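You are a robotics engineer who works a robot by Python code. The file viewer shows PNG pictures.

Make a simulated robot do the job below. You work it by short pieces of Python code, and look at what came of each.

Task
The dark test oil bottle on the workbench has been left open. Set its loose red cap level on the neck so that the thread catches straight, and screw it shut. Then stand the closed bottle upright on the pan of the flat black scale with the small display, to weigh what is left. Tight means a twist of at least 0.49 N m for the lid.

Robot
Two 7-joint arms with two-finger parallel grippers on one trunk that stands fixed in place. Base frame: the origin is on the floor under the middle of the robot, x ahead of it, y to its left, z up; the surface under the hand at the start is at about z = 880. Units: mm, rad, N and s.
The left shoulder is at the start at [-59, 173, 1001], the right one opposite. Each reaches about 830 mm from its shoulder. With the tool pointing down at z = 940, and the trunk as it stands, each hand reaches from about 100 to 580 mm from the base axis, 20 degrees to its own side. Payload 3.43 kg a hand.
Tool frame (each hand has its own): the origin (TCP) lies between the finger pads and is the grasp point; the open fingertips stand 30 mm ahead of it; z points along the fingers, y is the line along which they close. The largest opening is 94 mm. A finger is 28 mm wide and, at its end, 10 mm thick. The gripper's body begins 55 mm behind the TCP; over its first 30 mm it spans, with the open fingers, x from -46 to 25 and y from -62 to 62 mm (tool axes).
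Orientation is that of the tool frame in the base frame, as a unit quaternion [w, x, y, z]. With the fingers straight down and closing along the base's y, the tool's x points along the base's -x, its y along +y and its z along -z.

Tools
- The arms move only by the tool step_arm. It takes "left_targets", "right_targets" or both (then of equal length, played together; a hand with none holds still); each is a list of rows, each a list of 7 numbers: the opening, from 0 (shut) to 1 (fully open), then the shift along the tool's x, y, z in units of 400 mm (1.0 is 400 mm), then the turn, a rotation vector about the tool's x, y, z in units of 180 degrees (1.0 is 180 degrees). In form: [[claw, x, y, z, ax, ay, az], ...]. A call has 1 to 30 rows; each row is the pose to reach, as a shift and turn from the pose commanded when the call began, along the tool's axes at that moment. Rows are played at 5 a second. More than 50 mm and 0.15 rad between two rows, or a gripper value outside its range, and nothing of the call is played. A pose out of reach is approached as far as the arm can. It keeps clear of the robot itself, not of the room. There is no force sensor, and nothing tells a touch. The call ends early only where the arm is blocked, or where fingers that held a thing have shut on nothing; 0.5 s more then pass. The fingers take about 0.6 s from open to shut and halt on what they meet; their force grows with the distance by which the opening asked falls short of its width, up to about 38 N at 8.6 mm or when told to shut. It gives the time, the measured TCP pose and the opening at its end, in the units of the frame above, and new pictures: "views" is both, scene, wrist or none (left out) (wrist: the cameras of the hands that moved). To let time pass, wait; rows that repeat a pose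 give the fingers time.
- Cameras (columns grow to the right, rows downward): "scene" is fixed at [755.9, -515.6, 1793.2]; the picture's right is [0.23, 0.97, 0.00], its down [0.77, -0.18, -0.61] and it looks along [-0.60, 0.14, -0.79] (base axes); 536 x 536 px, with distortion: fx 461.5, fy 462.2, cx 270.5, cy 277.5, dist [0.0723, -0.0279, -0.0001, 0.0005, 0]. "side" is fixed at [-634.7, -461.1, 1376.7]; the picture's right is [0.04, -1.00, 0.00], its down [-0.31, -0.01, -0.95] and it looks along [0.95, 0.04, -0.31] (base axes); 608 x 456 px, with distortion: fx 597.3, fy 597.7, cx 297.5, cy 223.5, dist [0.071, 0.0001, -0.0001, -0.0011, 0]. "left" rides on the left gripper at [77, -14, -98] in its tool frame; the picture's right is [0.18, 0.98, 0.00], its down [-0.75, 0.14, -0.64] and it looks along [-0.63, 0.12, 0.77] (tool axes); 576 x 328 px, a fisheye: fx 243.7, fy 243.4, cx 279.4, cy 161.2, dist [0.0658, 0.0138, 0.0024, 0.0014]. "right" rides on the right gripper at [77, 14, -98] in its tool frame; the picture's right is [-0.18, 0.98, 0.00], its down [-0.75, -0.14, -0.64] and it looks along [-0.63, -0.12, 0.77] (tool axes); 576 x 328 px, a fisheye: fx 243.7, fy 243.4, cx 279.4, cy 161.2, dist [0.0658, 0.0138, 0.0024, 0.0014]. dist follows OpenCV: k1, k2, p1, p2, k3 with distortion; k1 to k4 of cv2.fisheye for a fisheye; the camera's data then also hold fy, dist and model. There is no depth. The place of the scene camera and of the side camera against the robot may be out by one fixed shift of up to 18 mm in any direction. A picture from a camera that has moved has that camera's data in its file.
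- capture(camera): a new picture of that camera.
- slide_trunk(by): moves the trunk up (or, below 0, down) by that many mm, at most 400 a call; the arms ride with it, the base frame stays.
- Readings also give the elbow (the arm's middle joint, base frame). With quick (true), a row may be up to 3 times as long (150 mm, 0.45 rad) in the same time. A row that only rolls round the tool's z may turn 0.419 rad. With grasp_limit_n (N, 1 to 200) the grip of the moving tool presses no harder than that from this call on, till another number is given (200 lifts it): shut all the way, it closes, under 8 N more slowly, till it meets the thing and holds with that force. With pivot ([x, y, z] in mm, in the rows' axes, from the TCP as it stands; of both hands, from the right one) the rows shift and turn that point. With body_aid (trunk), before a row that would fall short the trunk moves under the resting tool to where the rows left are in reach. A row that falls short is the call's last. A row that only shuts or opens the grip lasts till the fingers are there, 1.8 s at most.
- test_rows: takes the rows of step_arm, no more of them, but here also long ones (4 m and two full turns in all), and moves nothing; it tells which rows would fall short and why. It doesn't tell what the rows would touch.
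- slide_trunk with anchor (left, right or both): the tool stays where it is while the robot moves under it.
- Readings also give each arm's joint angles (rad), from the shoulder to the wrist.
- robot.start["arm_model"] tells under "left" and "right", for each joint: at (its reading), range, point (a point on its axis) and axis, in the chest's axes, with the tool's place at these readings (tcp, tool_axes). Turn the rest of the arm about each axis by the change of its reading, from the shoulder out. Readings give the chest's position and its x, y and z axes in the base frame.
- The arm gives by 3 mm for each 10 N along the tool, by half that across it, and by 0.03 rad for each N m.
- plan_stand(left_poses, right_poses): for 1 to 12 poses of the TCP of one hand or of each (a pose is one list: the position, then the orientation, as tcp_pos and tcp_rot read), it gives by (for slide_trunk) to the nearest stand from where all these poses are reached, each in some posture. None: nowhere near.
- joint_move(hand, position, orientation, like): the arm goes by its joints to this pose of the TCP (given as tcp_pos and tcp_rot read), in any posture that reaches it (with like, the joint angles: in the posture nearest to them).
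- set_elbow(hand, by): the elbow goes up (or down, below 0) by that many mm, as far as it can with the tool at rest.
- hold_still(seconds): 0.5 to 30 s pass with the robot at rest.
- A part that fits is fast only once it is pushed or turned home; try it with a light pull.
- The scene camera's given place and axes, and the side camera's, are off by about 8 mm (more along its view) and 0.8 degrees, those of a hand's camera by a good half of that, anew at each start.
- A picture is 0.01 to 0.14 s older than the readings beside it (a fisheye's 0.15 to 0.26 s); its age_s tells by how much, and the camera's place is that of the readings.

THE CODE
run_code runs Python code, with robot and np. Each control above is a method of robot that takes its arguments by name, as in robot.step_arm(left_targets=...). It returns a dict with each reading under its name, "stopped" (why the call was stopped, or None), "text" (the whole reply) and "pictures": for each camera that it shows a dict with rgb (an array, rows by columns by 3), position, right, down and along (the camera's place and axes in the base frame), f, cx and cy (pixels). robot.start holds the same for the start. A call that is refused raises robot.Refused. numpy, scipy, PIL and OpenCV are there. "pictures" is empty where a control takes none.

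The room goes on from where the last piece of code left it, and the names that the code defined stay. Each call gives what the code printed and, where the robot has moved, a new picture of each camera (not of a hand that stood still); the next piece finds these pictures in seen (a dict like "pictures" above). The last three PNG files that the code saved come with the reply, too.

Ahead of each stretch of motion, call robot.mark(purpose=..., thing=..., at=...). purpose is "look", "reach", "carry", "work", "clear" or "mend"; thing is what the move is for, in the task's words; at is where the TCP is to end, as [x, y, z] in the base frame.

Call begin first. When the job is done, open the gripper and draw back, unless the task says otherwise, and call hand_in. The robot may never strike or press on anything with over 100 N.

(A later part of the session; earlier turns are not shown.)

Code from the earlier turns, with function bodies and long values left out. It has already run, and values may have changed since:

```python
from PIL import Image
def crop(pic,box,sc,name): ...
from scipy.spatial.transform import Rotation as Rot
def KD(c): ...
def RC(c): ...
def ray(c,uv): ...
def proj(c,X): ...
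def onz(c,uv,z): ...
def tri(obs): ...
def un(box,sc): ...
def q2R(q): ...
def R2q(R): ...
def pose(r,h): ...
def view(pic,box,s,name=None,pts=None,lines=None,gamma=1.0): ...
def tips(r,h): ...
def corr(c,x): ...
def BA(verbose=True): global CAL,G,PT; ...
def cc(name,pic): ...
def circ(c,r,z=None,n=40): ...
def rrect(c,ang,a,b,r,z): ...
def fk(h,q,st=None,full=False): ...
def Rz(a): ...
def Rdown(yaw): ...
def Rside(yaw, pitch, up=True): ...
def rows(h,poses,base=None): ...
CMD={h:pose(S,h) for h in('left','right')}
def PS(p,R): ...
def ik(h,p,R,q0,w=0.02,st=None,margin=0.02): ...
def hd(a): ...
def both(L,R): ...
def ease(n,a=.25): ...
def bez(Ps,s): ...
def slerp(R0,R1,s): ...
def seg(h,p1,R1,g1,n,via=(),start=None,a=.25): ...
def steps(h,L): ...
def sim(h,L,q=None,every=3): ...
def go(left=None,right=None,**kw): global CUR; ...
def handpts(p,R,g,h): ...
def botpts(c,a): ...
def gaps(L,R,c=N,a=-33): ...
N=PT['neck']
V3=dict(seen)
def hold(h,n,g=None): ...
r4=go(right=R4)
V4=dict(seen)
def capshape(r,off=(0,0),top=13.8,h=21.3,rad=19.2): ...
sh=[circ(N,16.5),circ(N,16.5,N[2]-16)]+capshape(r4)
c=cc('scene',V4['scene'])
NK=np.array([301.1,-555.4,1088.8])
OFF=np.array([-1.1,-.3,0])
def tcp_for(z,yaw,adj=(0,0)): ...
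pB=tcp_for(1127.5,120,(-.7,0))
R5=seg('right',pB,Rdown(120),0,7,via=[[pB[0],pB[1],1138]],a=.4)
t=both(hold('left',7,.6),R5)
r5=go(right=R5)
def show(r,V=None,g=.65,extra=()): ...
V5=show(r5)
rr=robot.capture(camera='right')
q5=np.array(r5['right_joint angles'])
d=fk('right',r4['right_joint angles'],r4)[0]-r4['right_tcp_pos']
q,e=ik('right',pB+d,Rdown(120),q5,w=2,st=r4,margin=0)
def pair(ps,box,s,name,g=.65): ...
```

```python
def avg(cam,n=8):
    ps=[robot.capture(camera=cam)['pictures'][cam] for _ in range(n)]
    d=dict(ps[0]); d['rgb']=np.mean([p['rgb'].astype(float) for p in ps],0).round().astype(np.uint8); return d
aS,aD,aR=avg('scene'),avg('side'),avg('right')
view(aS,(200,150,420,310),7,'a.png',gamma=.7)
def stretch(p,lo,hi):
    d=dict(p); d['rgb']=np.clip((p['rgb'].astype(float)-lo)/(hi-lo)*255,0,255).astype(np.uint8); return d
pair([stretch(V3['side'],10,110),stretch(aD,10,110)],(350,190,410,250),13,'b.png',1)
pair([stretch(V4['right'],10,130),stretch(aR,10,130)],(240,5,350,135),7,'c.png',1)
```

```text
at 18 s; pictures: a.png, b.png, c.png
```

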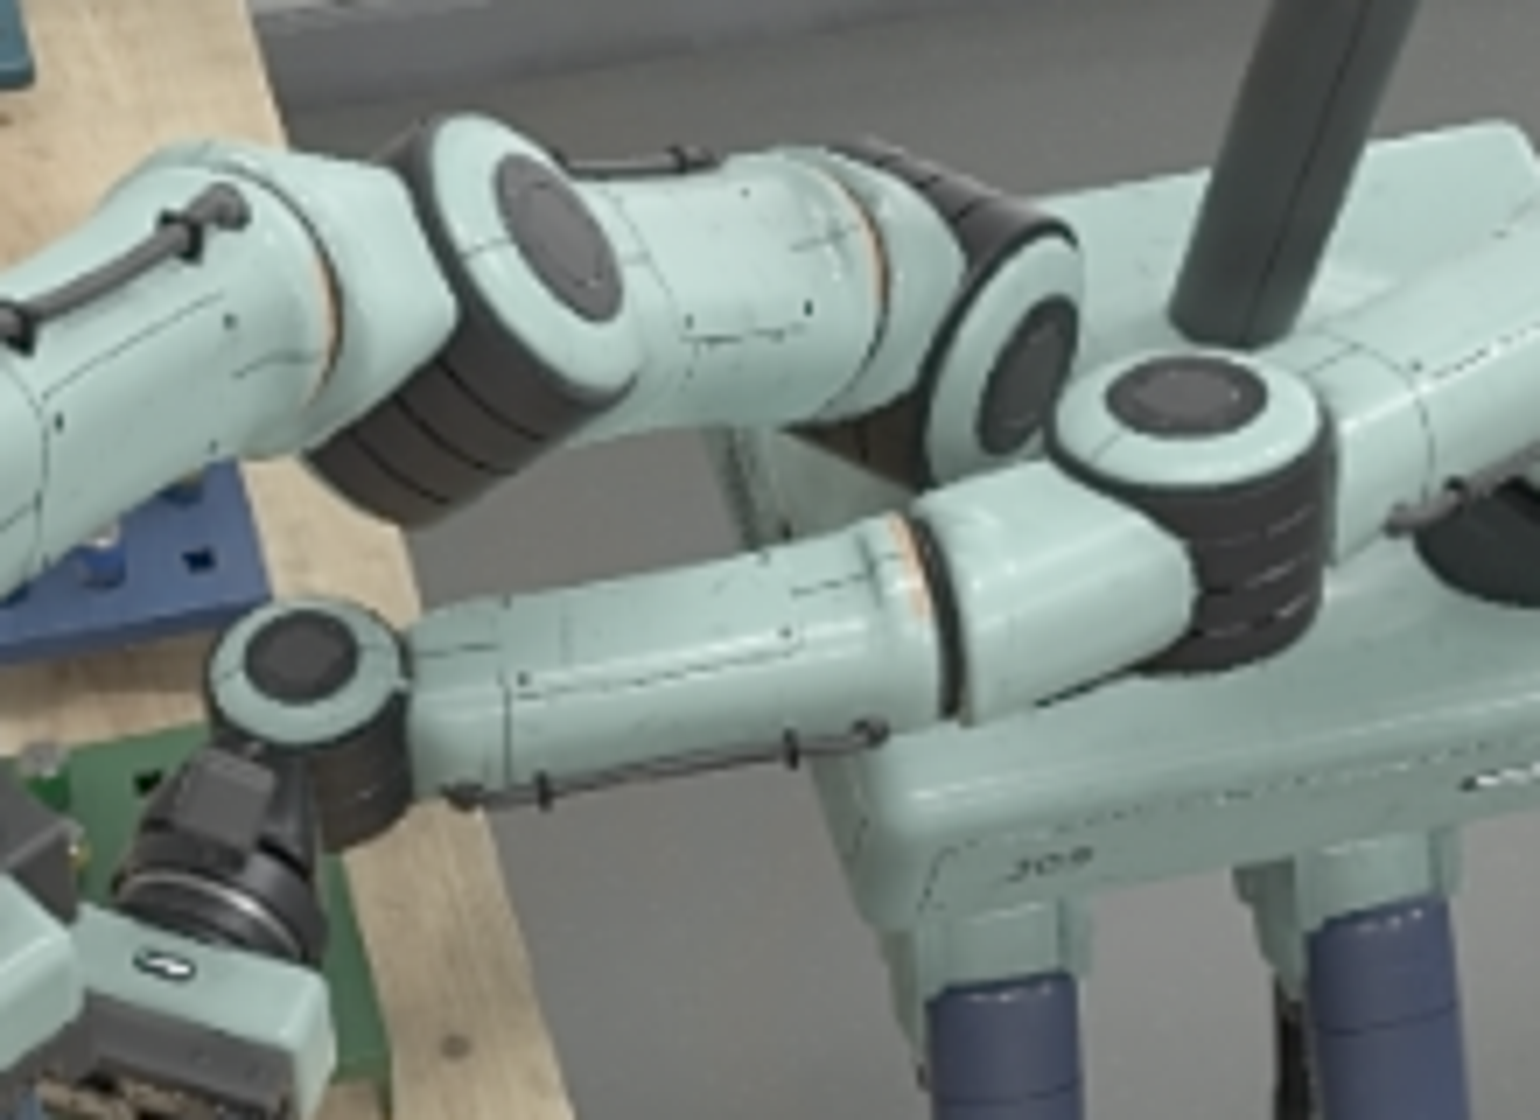

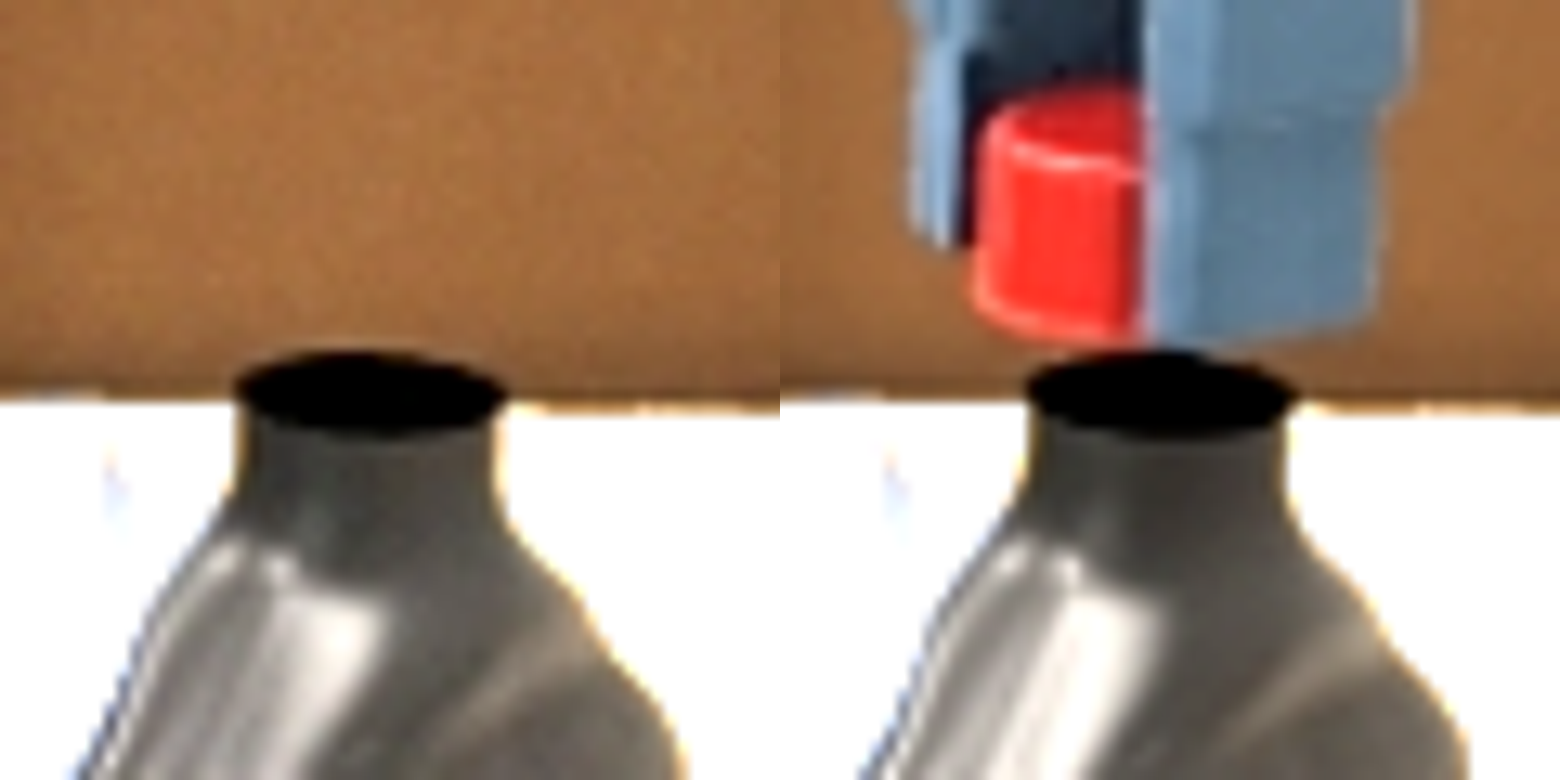

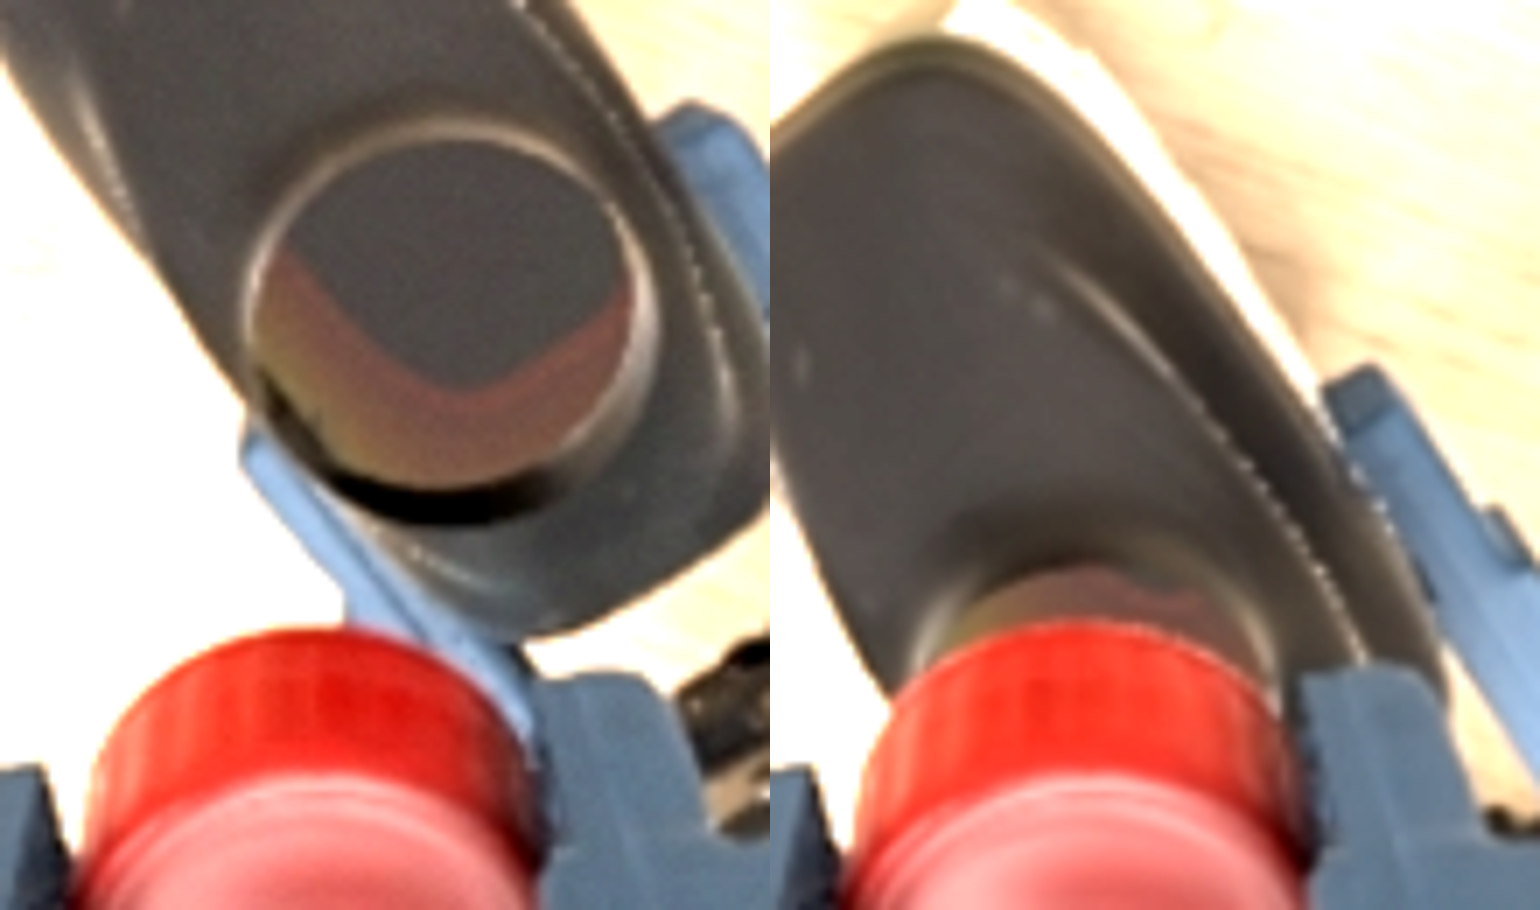

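```python
np.set_printoptions(precision=2)
u=np.array([NK[0]+57,NK[1]+173,0]); u/=np.linalg.norm(u); axl=np.cross(u,[0,0,1])
def lean(d): return Rot.from_rotvec(axl*np.radians(d)).as_matrix()
print((lean(1)@Rdown(120))[:,2],u)
for ln in(0,.6):
  for z in(1134,1136,1138,1140,1143,1146):
    p=np.array([pB[0],pB[1],z]); R=lean(ln)@Rdown(120)
    q,e=ik('right',p+d,R,q5,w=2,st=r4,margin=0)
    print(ln,z,q,round(e,2),robot.test_rows(right_targets=rows('right',[(p,R,0)]))['text'][:130])
```

```text
[ 0.01 -0.01 -1.  ] [ 0.68 -0.73  0.  ]
0 1134 [ 0.79  0.52  0.63  0.34 -0.66  2.01 -2.79] 0.67 every row is in reach
0 1136 [ 0.76  0.52  0.51  0.32 -0.58  2.01 -2.81] 1.38 every row is in reach
0 1138 [ 0.74  0.51  0.42  0.31 -0.51  2.01 -2.82] 2.21 right hand would fall short: row 1 (row 1: joint 6 at its end (1 is at the shoulder); short by 6.0 mm and 0.0 rad; the last pose i
0 1140 [ 0.72  0.51  0.35  0.3  -0.46  2.01 -2.83] 3.1 right hand would fall short: row 1 (row 1: joint 6 at its end (1 is at the shoulder); short by 8.0 mm and 0.0 rad; the last pose i
0 1143 [ 0.7   0.5   0.26  0.3  -0.4   2.01 -2.84] 4.49 right hand would fall short: row 1 (row 1: joint 6 at its end (1 is at the shoulder); short by 12.0 mm and 0.0 rad; the last pose 
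0 1146 [ 0.68  0.5   0.2   0.3  -0.35  2.01 -2.85] 5.91 right hand would fall short: row 1 (row 1: joint 6 at its end (1 is at the shoulder); short by 9.0 mm and 0.017 rad; the last pose
0.6 1134 [ 0.88  0.52  0.9   0.39 -0.84  2.01 -2.74] 0.0 every row is in reach
0.6 1136 [ 0.83  0.52  0.75  0.35 -0.75  2.01 -2.77] 0.28 every row is in reach
0.6 1138 [ 0.78  0.52  0.6   0.32 -0.65  2.01 -2.79] 0.84 every row is in reach
0.6 1140 [ 0.75  0.51  0.5   0.31 -0.57  2.01 -2.81] 1.61 every row is in reach
0.6 1143 [ 0.72  0.51  0.38  0.3  -0.49  2.01 -2.83] 2.93 right hand would fall short: row 1 (row 1: joint 6 at its end (1 is at the shoulder); short by 10.0 mm and 0.0 rad; the last pose 
0.6 1146 [ 0.7   0.5   0.3   0.29 -0.43  2.01 -2.84] 4.33 right hand would fall short: row 1 (row 1: joint 6 at its end (1 is at the shoulder); short by 13.0 mm and 0.0 rad; the last pose
at 18 s; pictures: scene, side
```

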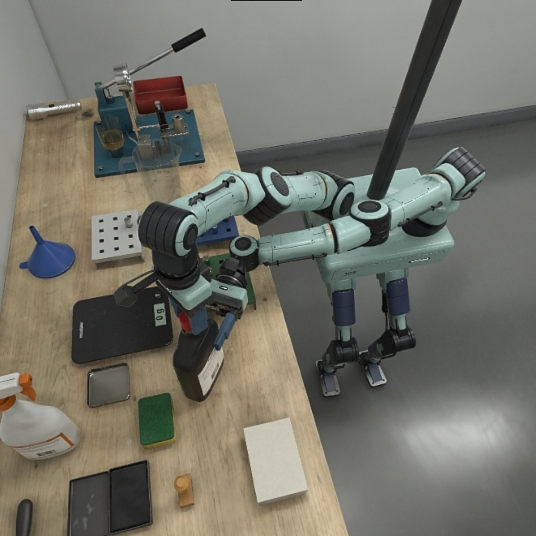

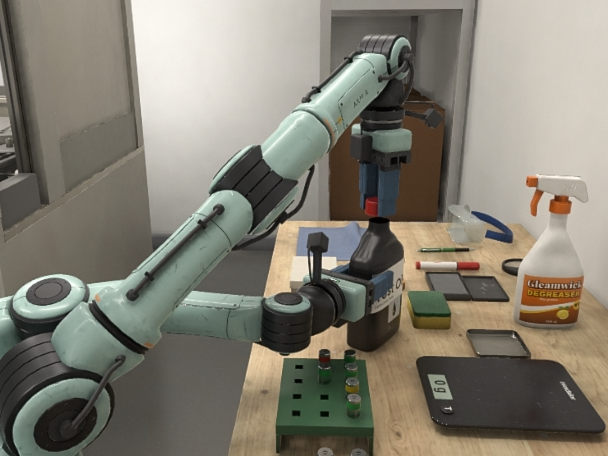

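```python
def cap_pose(zrim,yaw,ln=0,adj=(0,0),g=0.):
    R=lean(ln)@Rdown(yaw); return (np.array([NK[0]+adj[0],NK[1]+adj[1],zrim])-R@(OFF+[0,0,35.1]),R,g)
R6=[cap_pose(1096,120,.6),cap_pose(1100,120,1.3),cap_pose(1102,120,1.8)]
t=robot.test_rows(right_targets=rows('right',R6))['text']; print(t); assert t.startswith('every')
robot.mark(purpose="mend",thing="red cap: centre it on the neck",at=[float(v) for v in R6[-1][0]])
r6=go(right=R6); V6=show(r6)
```

```text
every row is in reach
stopped: None
clock: 18.6
left_tcp_pos: [262.3, -530.5, 1003.3]
left_tcp_rot: [0.195, 0.695, -0.205, 0.661]
left_width: 56.4
left_joint angles: [-1.052, 1.7, 1.016, 0.632, 0.286, -1.066, 1.62]
left_elbow: [76.5, -118.5, 1024.7]
right_tcp_pos: [301.0, -557.0, 1135.9]
right_tcp_rot: [0.007, 0.867, -0.499, 0.013]
right_width: 38.2
right_joint angles: [0.902, 0.504, 0.913, 0.431, -0.827, 1.977, -2.721]
right_elbow: [101.2, -379.4, 1193.3]
right joints allow a turn about the tool's z of: [5.76, -0.349]
trunk travel left (down, up): [-278.0, 58.0]
chest position: [-87.7, -0.6, 1005.0]
chest axes: [[0.9895, 0.0, -0.1448], [0.0, 1.0, 0.0], [0.1448, 0.0, 0.9895]]
left err [-0.01  0.36  0.3 ] [-0.07 -0.11  0.13]
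right err [ 0.36 -1.3  -1.21] [-0.13  0.34  0.15]
cap rim - neck rim [ 0.15 -1.38 11.98]
at 19 s; pictures: scene, right, left, side, a.png, b.png, c.png
```

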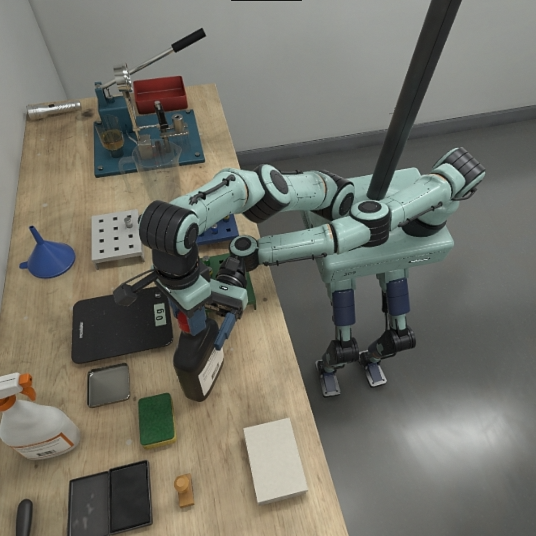

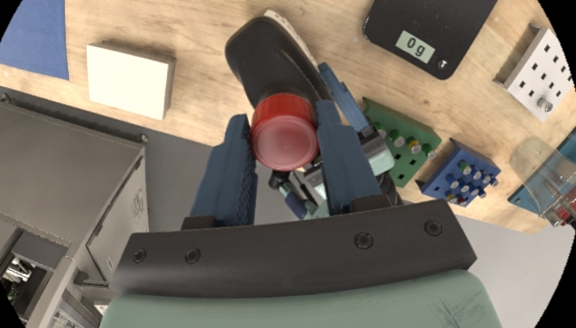

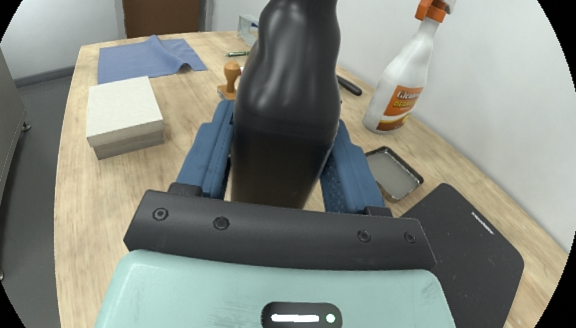

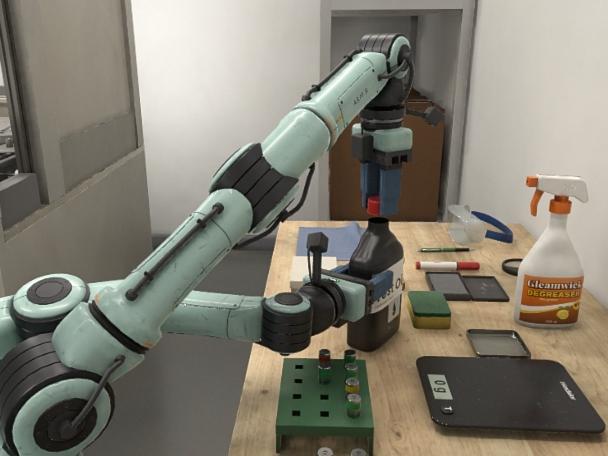

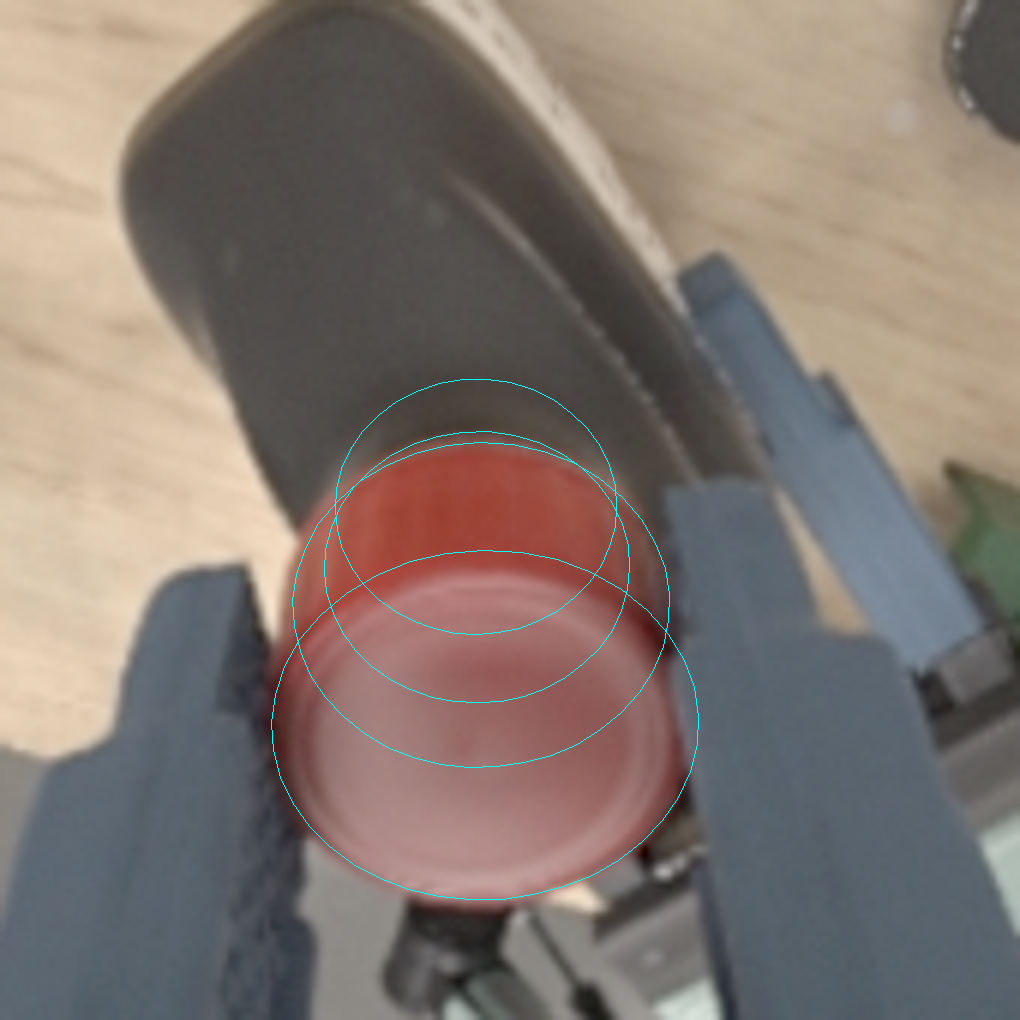

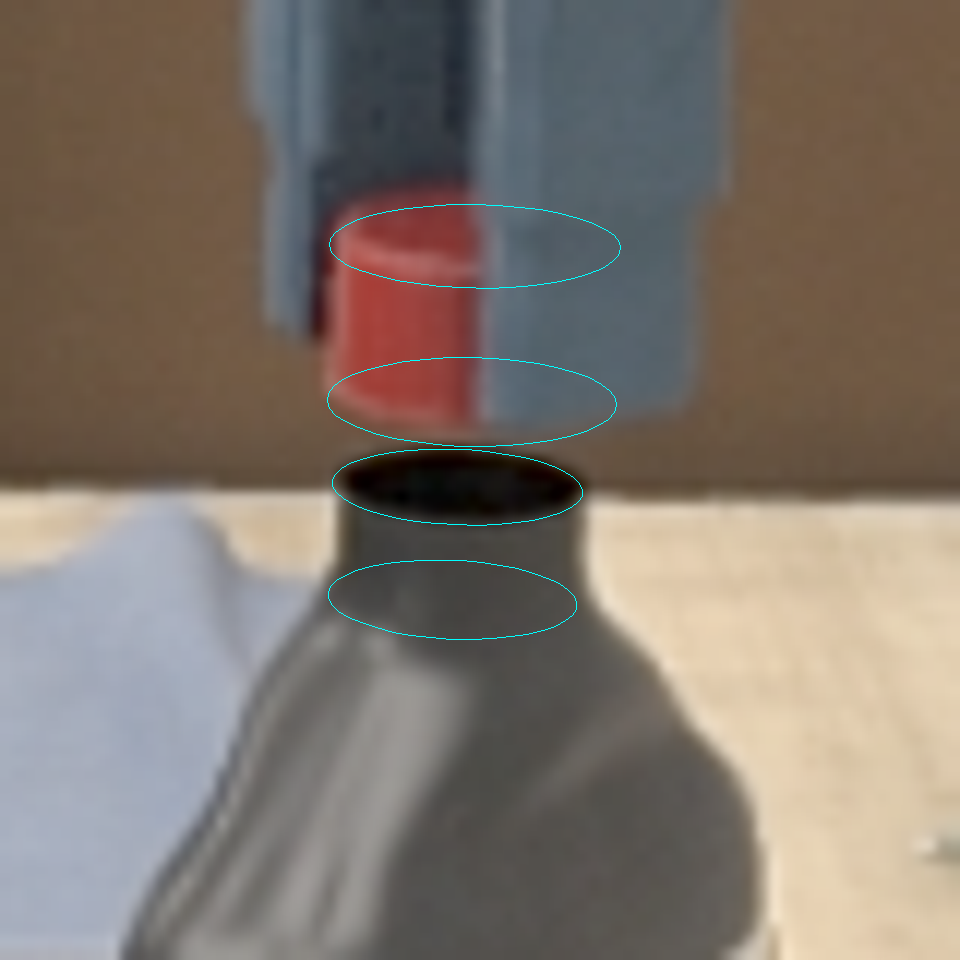

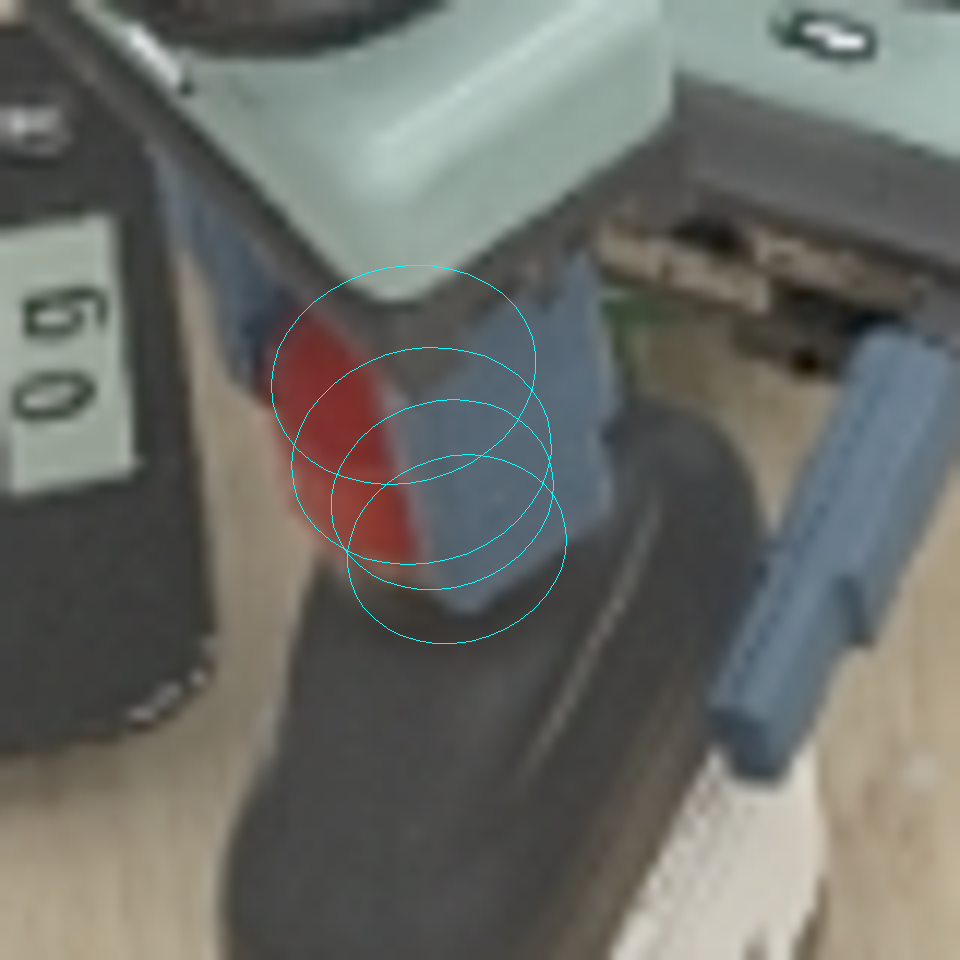

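```python
R7=[cap_pose(1100,120,1.2,(-.3,.2)),cap_pose(1098,120,.6,(-.3,.2)),cap_pose(1096,120,.1,(-.3,.2))]
t=robot.test_rows(right_targets=rows('right',R7))['text']; print(t); assert t.startswith('every')
robot.mark(purpose="carry",thing="red cap onto the bottle's neck",at=[float(v) for v in R7[-1][0]])
r7=go(right=R7); V7=show(r7)
def camtcp(V):
    c=V['right']; return np.array(c['position'])-CMD['right'][1]@np.array([77,14,-98.])
print(V7['right']['position'],camtcp(V7))
```

```text
every row is in reach
stopped: None
clock: 19.8
left_tcp_pos: [262.3, -530.6, 1003.3]
left_tcp_rot: [0.195, 0.695, -0.204, 0.662]
left_width: 56.4
left_joint angles: [-1.052, 1.7, 1.016, 0.632, 0.286, -1.066, 1.62]
left_elbow: [75.1, -121.8, 1024.9]
right_tcp_pos: [302.4, -555.2, 1131.6]
right_tcp_rot: [0.001, 0.866, -0.499, 0.0]
right_width: 38.2
right_joint angles: [0.86, 0.536, 0.887, 0.367, -0.845, 2.018, -2.742]
right_elbow: [112.3, -379.5, 1186.9]
right joints allow a turn about the tool's z of: [5.76, -0.175]
trunk travel left (down, up): [-278.0, 58.0]
chest position: [-87.7, -0.6, 1005.1]
chest axes: [[0.9895, 0.0, -0.1448], [0.0, 1.0, 0.0], [0.1448, 0.0, 0.9895]]
left err [-0.01  0.26  0.3 ] [-0.17 -0.16  0.23]
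right err [1.35 1.06 0.5 ] [-0.03  0.13  0.1 ]
cap rim - neck rim [0.97 1.24 7.7 ]
[ 325.9 -630.1 1229.1] [ 299.64 -556.54 1130.97]
at 20 s; pictures: scene, right, side, a.png, b.png, c.png
```

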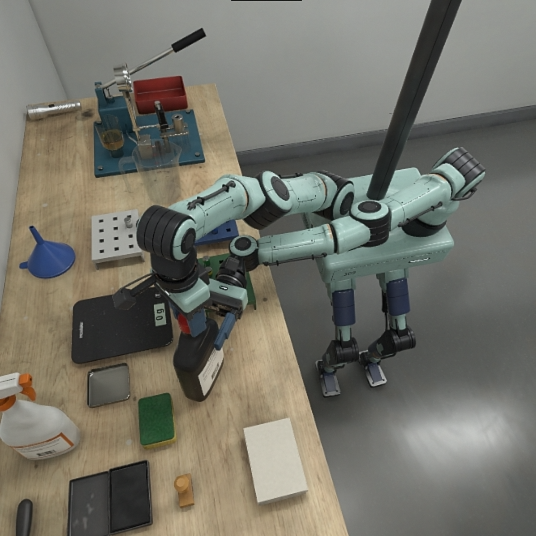

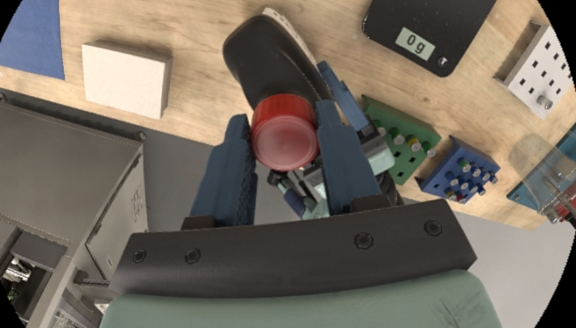

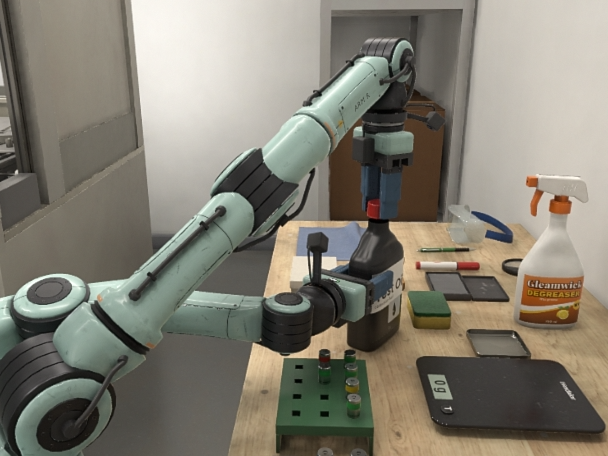

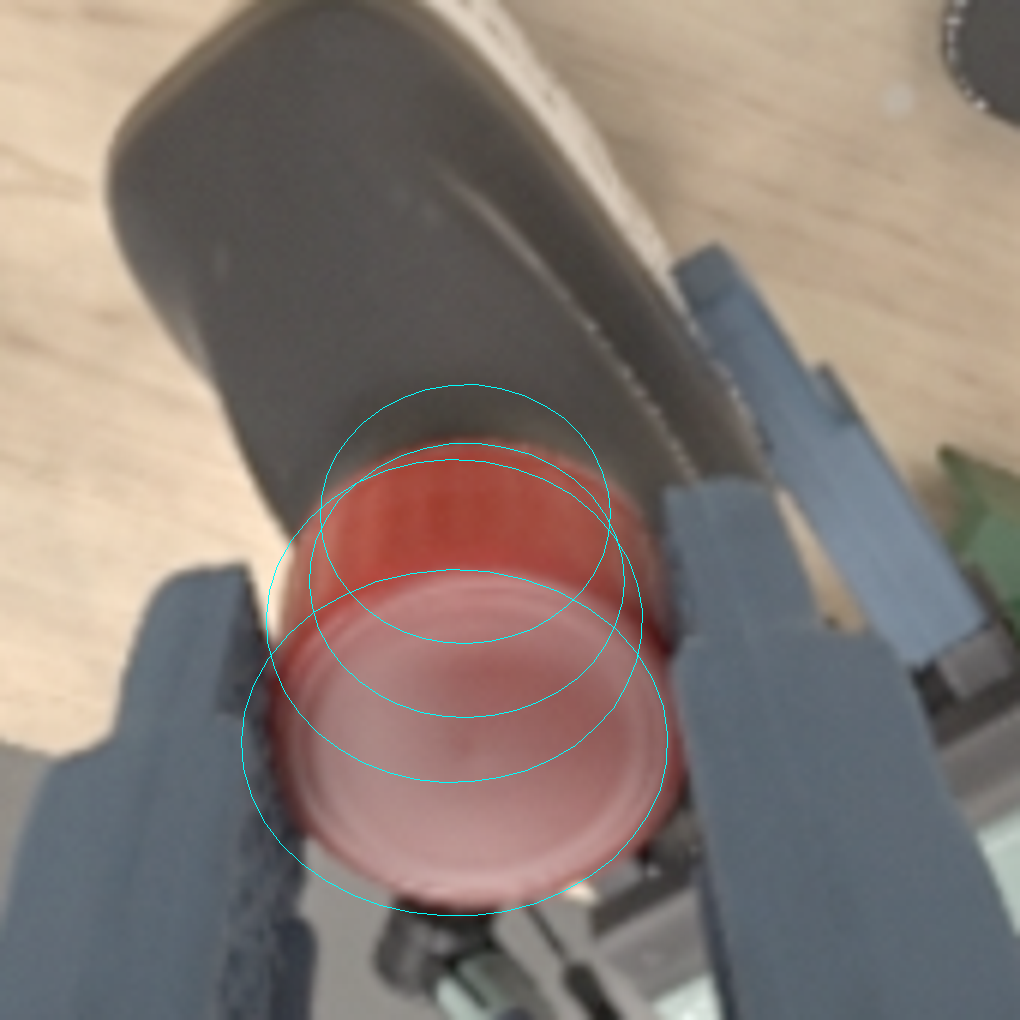

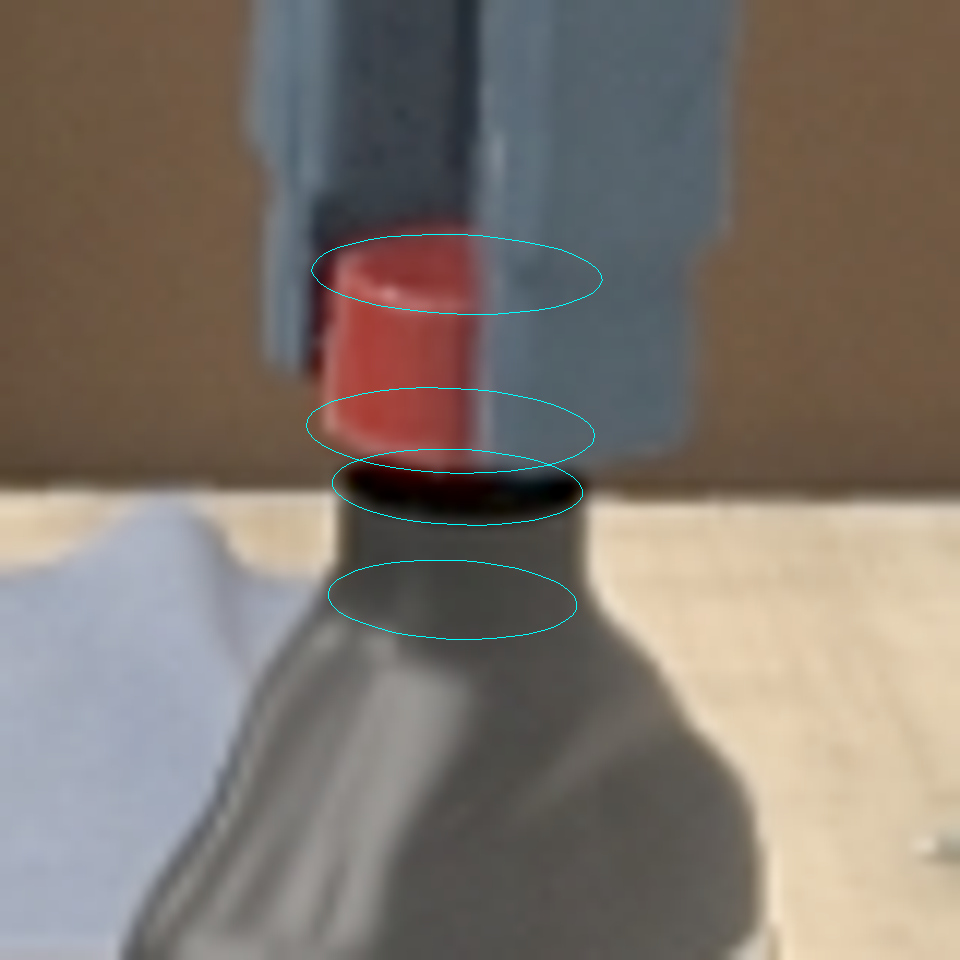

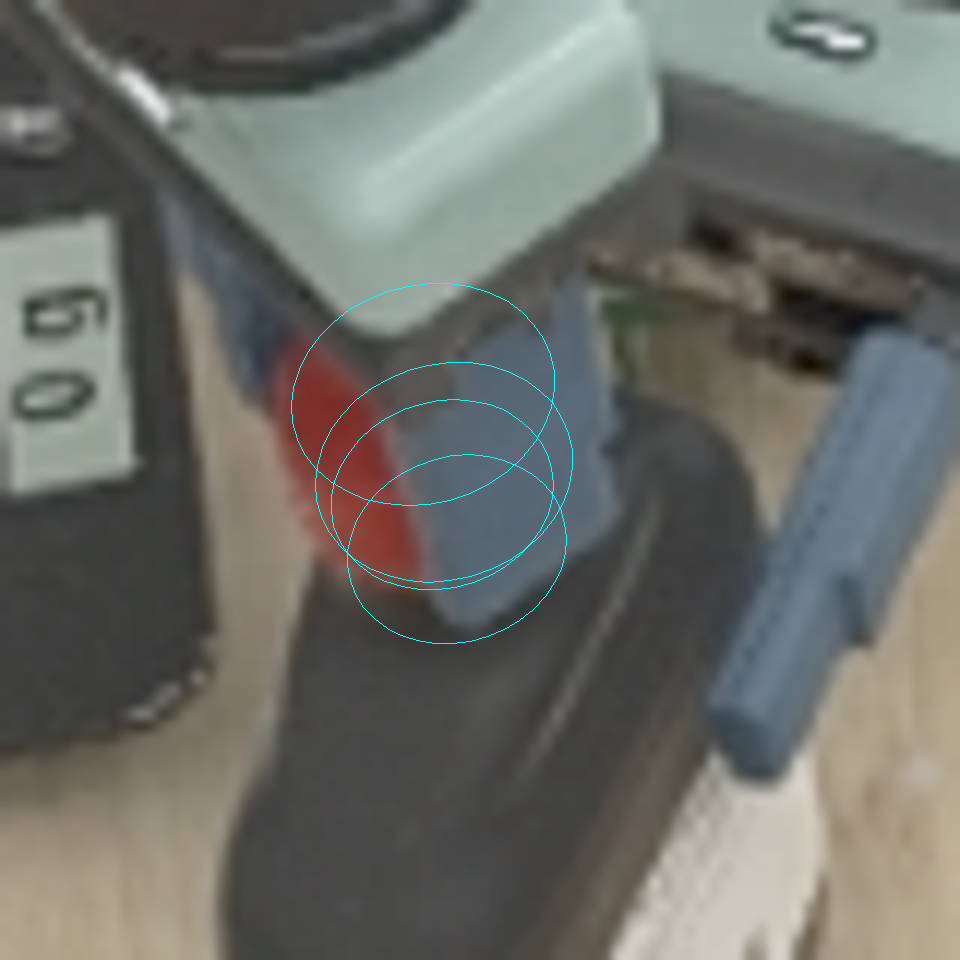

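```python
R8=[cap_pose(z,120,0,(-.3,.4)) for z in(1094,1092,1090)]
robot.mark(purpose="carry",thing="red cap onto the bottle's neck",at=[float(v) for v in R8[-1][0]])
r8=go(right=R8); V8=show(r8); print(camtcp(V8))
```

```text
stopped: None
clock: 20.8
left_tcp_pos: [262.3, -530.6, 1003.3]
left_tcp_rot: [0.195, 0.695, -0.204, 0.662]
left_width: 56.4
left_joint angles: [-1.052, 1.7, 1.016, 0.632, 0.286, -1.066, 1.62]
left_elbow: [75.1, -121.8, 1024.9]
right_tcp_pos: [300.0, -554.6, 1125.5]
right_tcp_rot: [0.0, 0.866, -0.5, 0.001]
right_width: 38.2
right_joint angles: [0.937, 0.504, 0.916, 0.483, -0.792, 1.962, -2.7]
right_elbow: [96.3, -384.7, 1194.3]
right joints allow a turn about the tool's z of: [5.76, -0.349]
trunk travel left (down, up): [-278.0, 58.0]
chest position: [-87.6, -0.6, 1005.1]
chest axes: [[0.9895, 0.0, -0.1448], [0.0, 1.0, 0.0], [0.1448, 0.0, 0.9895]]
left err [-0.01  0.26  0.3 ] [-0.17 -0.16  0.23]
right err [-1.09  1.5   0.4 ] [-0.06 -0.1  -0.  ]
cap rim - neck rim [-1.33  1.87  1.6 ]
[ 300.72 -555.52 1123.8 ]
at 21 s; pictures: scene, right, side, a.png, b.png, c.png
```

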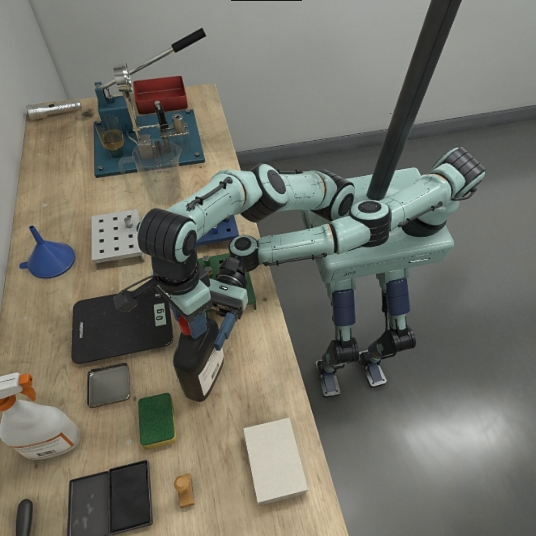

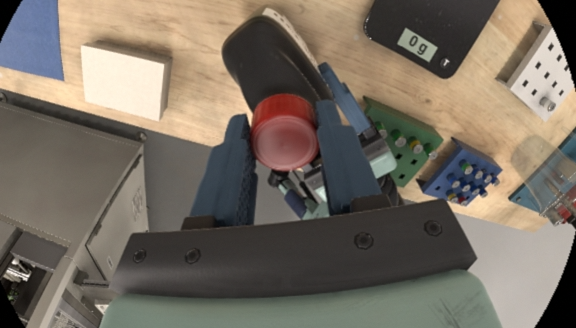

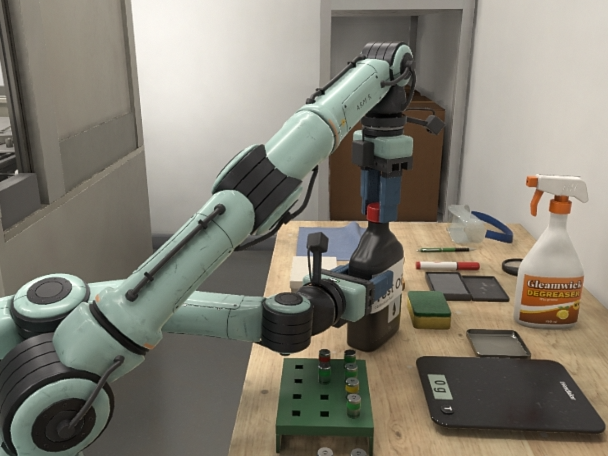

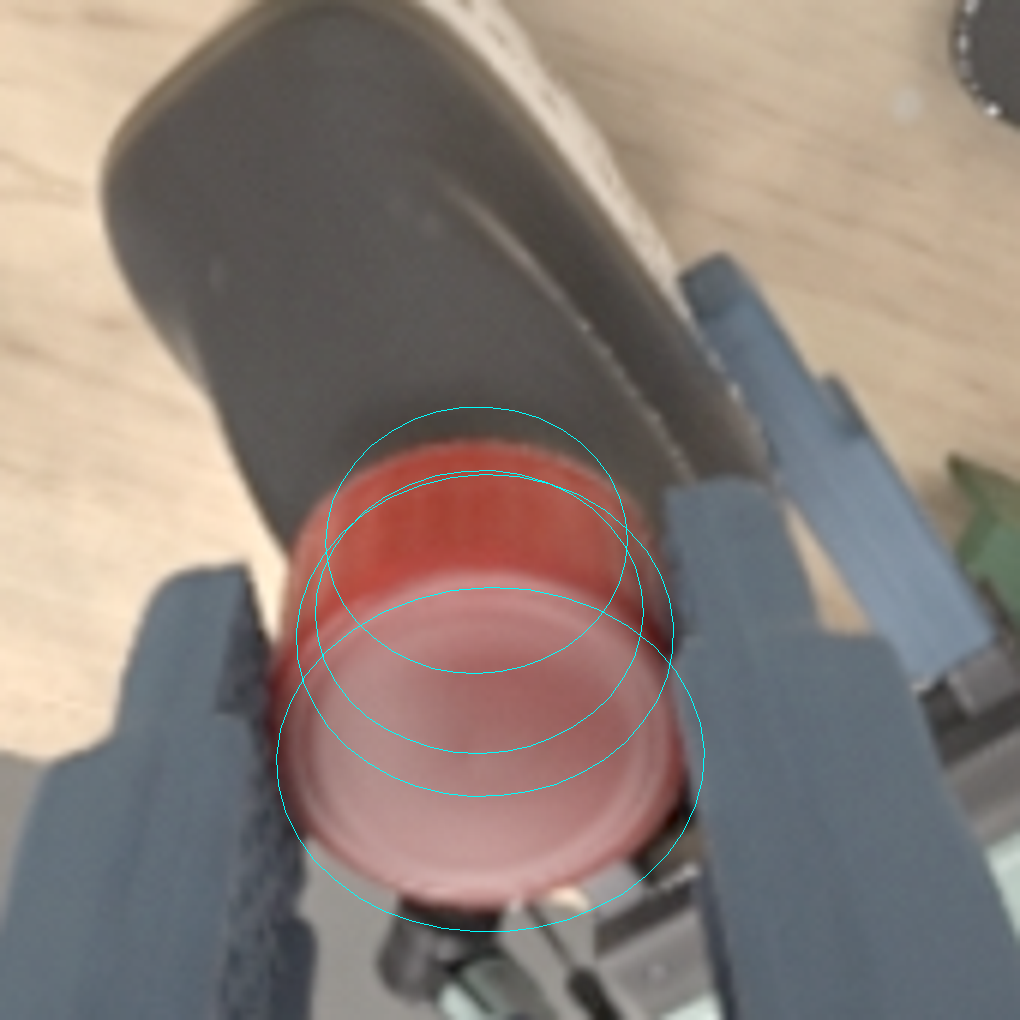

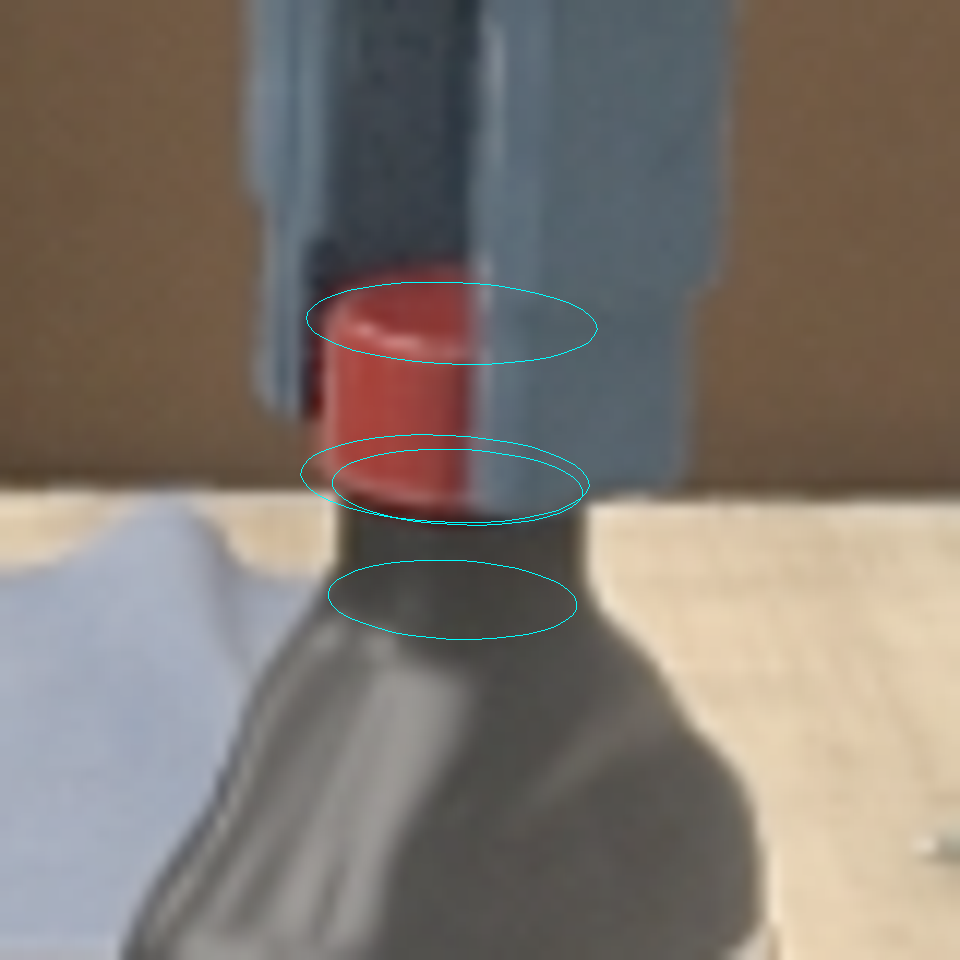

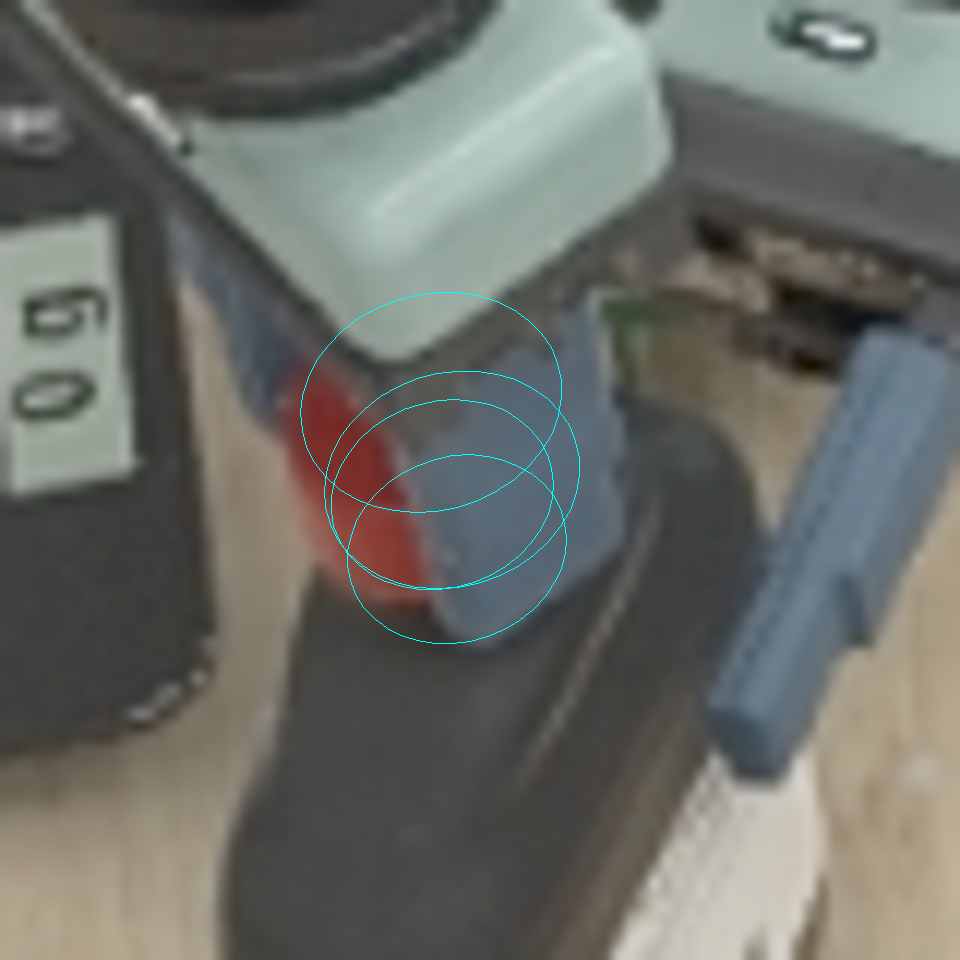

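```python
R9=[cap_pose(z,120,0,(-.1,.1)) for z in(1087.5,1085)]
robot.mark(purpose="carry",thing="red cap onto the bottle's neck",at=[float(v) for v in R9[-1][0]])
r9=go(right=R9); V9=show(r9); print(camtcp(V9))
for r in(r4,r5,r6,r7,r8,r9): print(fk('right',r['right_joint angles'],r4)[0],r['right_tcp_pos'])
```

```text
stopped: None
clock: 21.6
left_tcp_pos: [262.7, -530.9, 1003.7]
left_tcp_rot: [0.196, 0.695, -0.207, 0.66]
left_width: 56.4
left_joint angles: [-1.054, 1.7, 1.018, 0.628, 0.29, -1.061, 1.614]
left_elbow: [75.1, -121.8, 1024.9]
right_tcp_pos: [301.0, -555.5, 1120.4]
right_tcp_rot: [-0.001, 0.867, -0.499, -0.002]
right_width: 38.2
right_joint angles: [0.958, 0.501, 0.922, 0.515, -0.775, 1.944, -2.691]
right_elbow: [97.2, -384.8, 1193.0]
right joints allow a turn about the tool's z of: [5.76, -0.349]
trunk travel left (down, up): [-278.0, 58.0]
chest position: [-87.7, -0.5, 1005.1]
chest axes: [[0.9895, 0.0, -0.1448], [0.0, 1.0, -0.0001], [0.1448, 0.0001, 0.9895]]
left err [ 0.39 -0.04  0.7 ] [ 0.02 -0.05 -0.13]
right err [-0.29  0.9   0.3 ] [0.21 0.14 0.16]
cap rim - neck rim [-0.48  1.13 -3.49]
[ 300.62 -555.72 1120.5 ]
[ 299.64 -515.73 1140.14] [299.5, -516.1, 1140.1]
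[ 301.74 -553.26 1134.27] [300.3, -552.1, 1135.9]
[ 302.71 -555.51 1136.59] [301.0, -557.0, 1135.9]
[ 301.86 -555.45 1131.59] [302.4, -555.2, 1131.6]
[ 302.21 -554.98 1125.18] [300.0, -554.6, 1125.5]
[ 303.12 -555.01 1119.97] [301.0, -555.5, 1120.4]
at 22 s; pictures: scene, right, side, a.png, b.png, c.png
```

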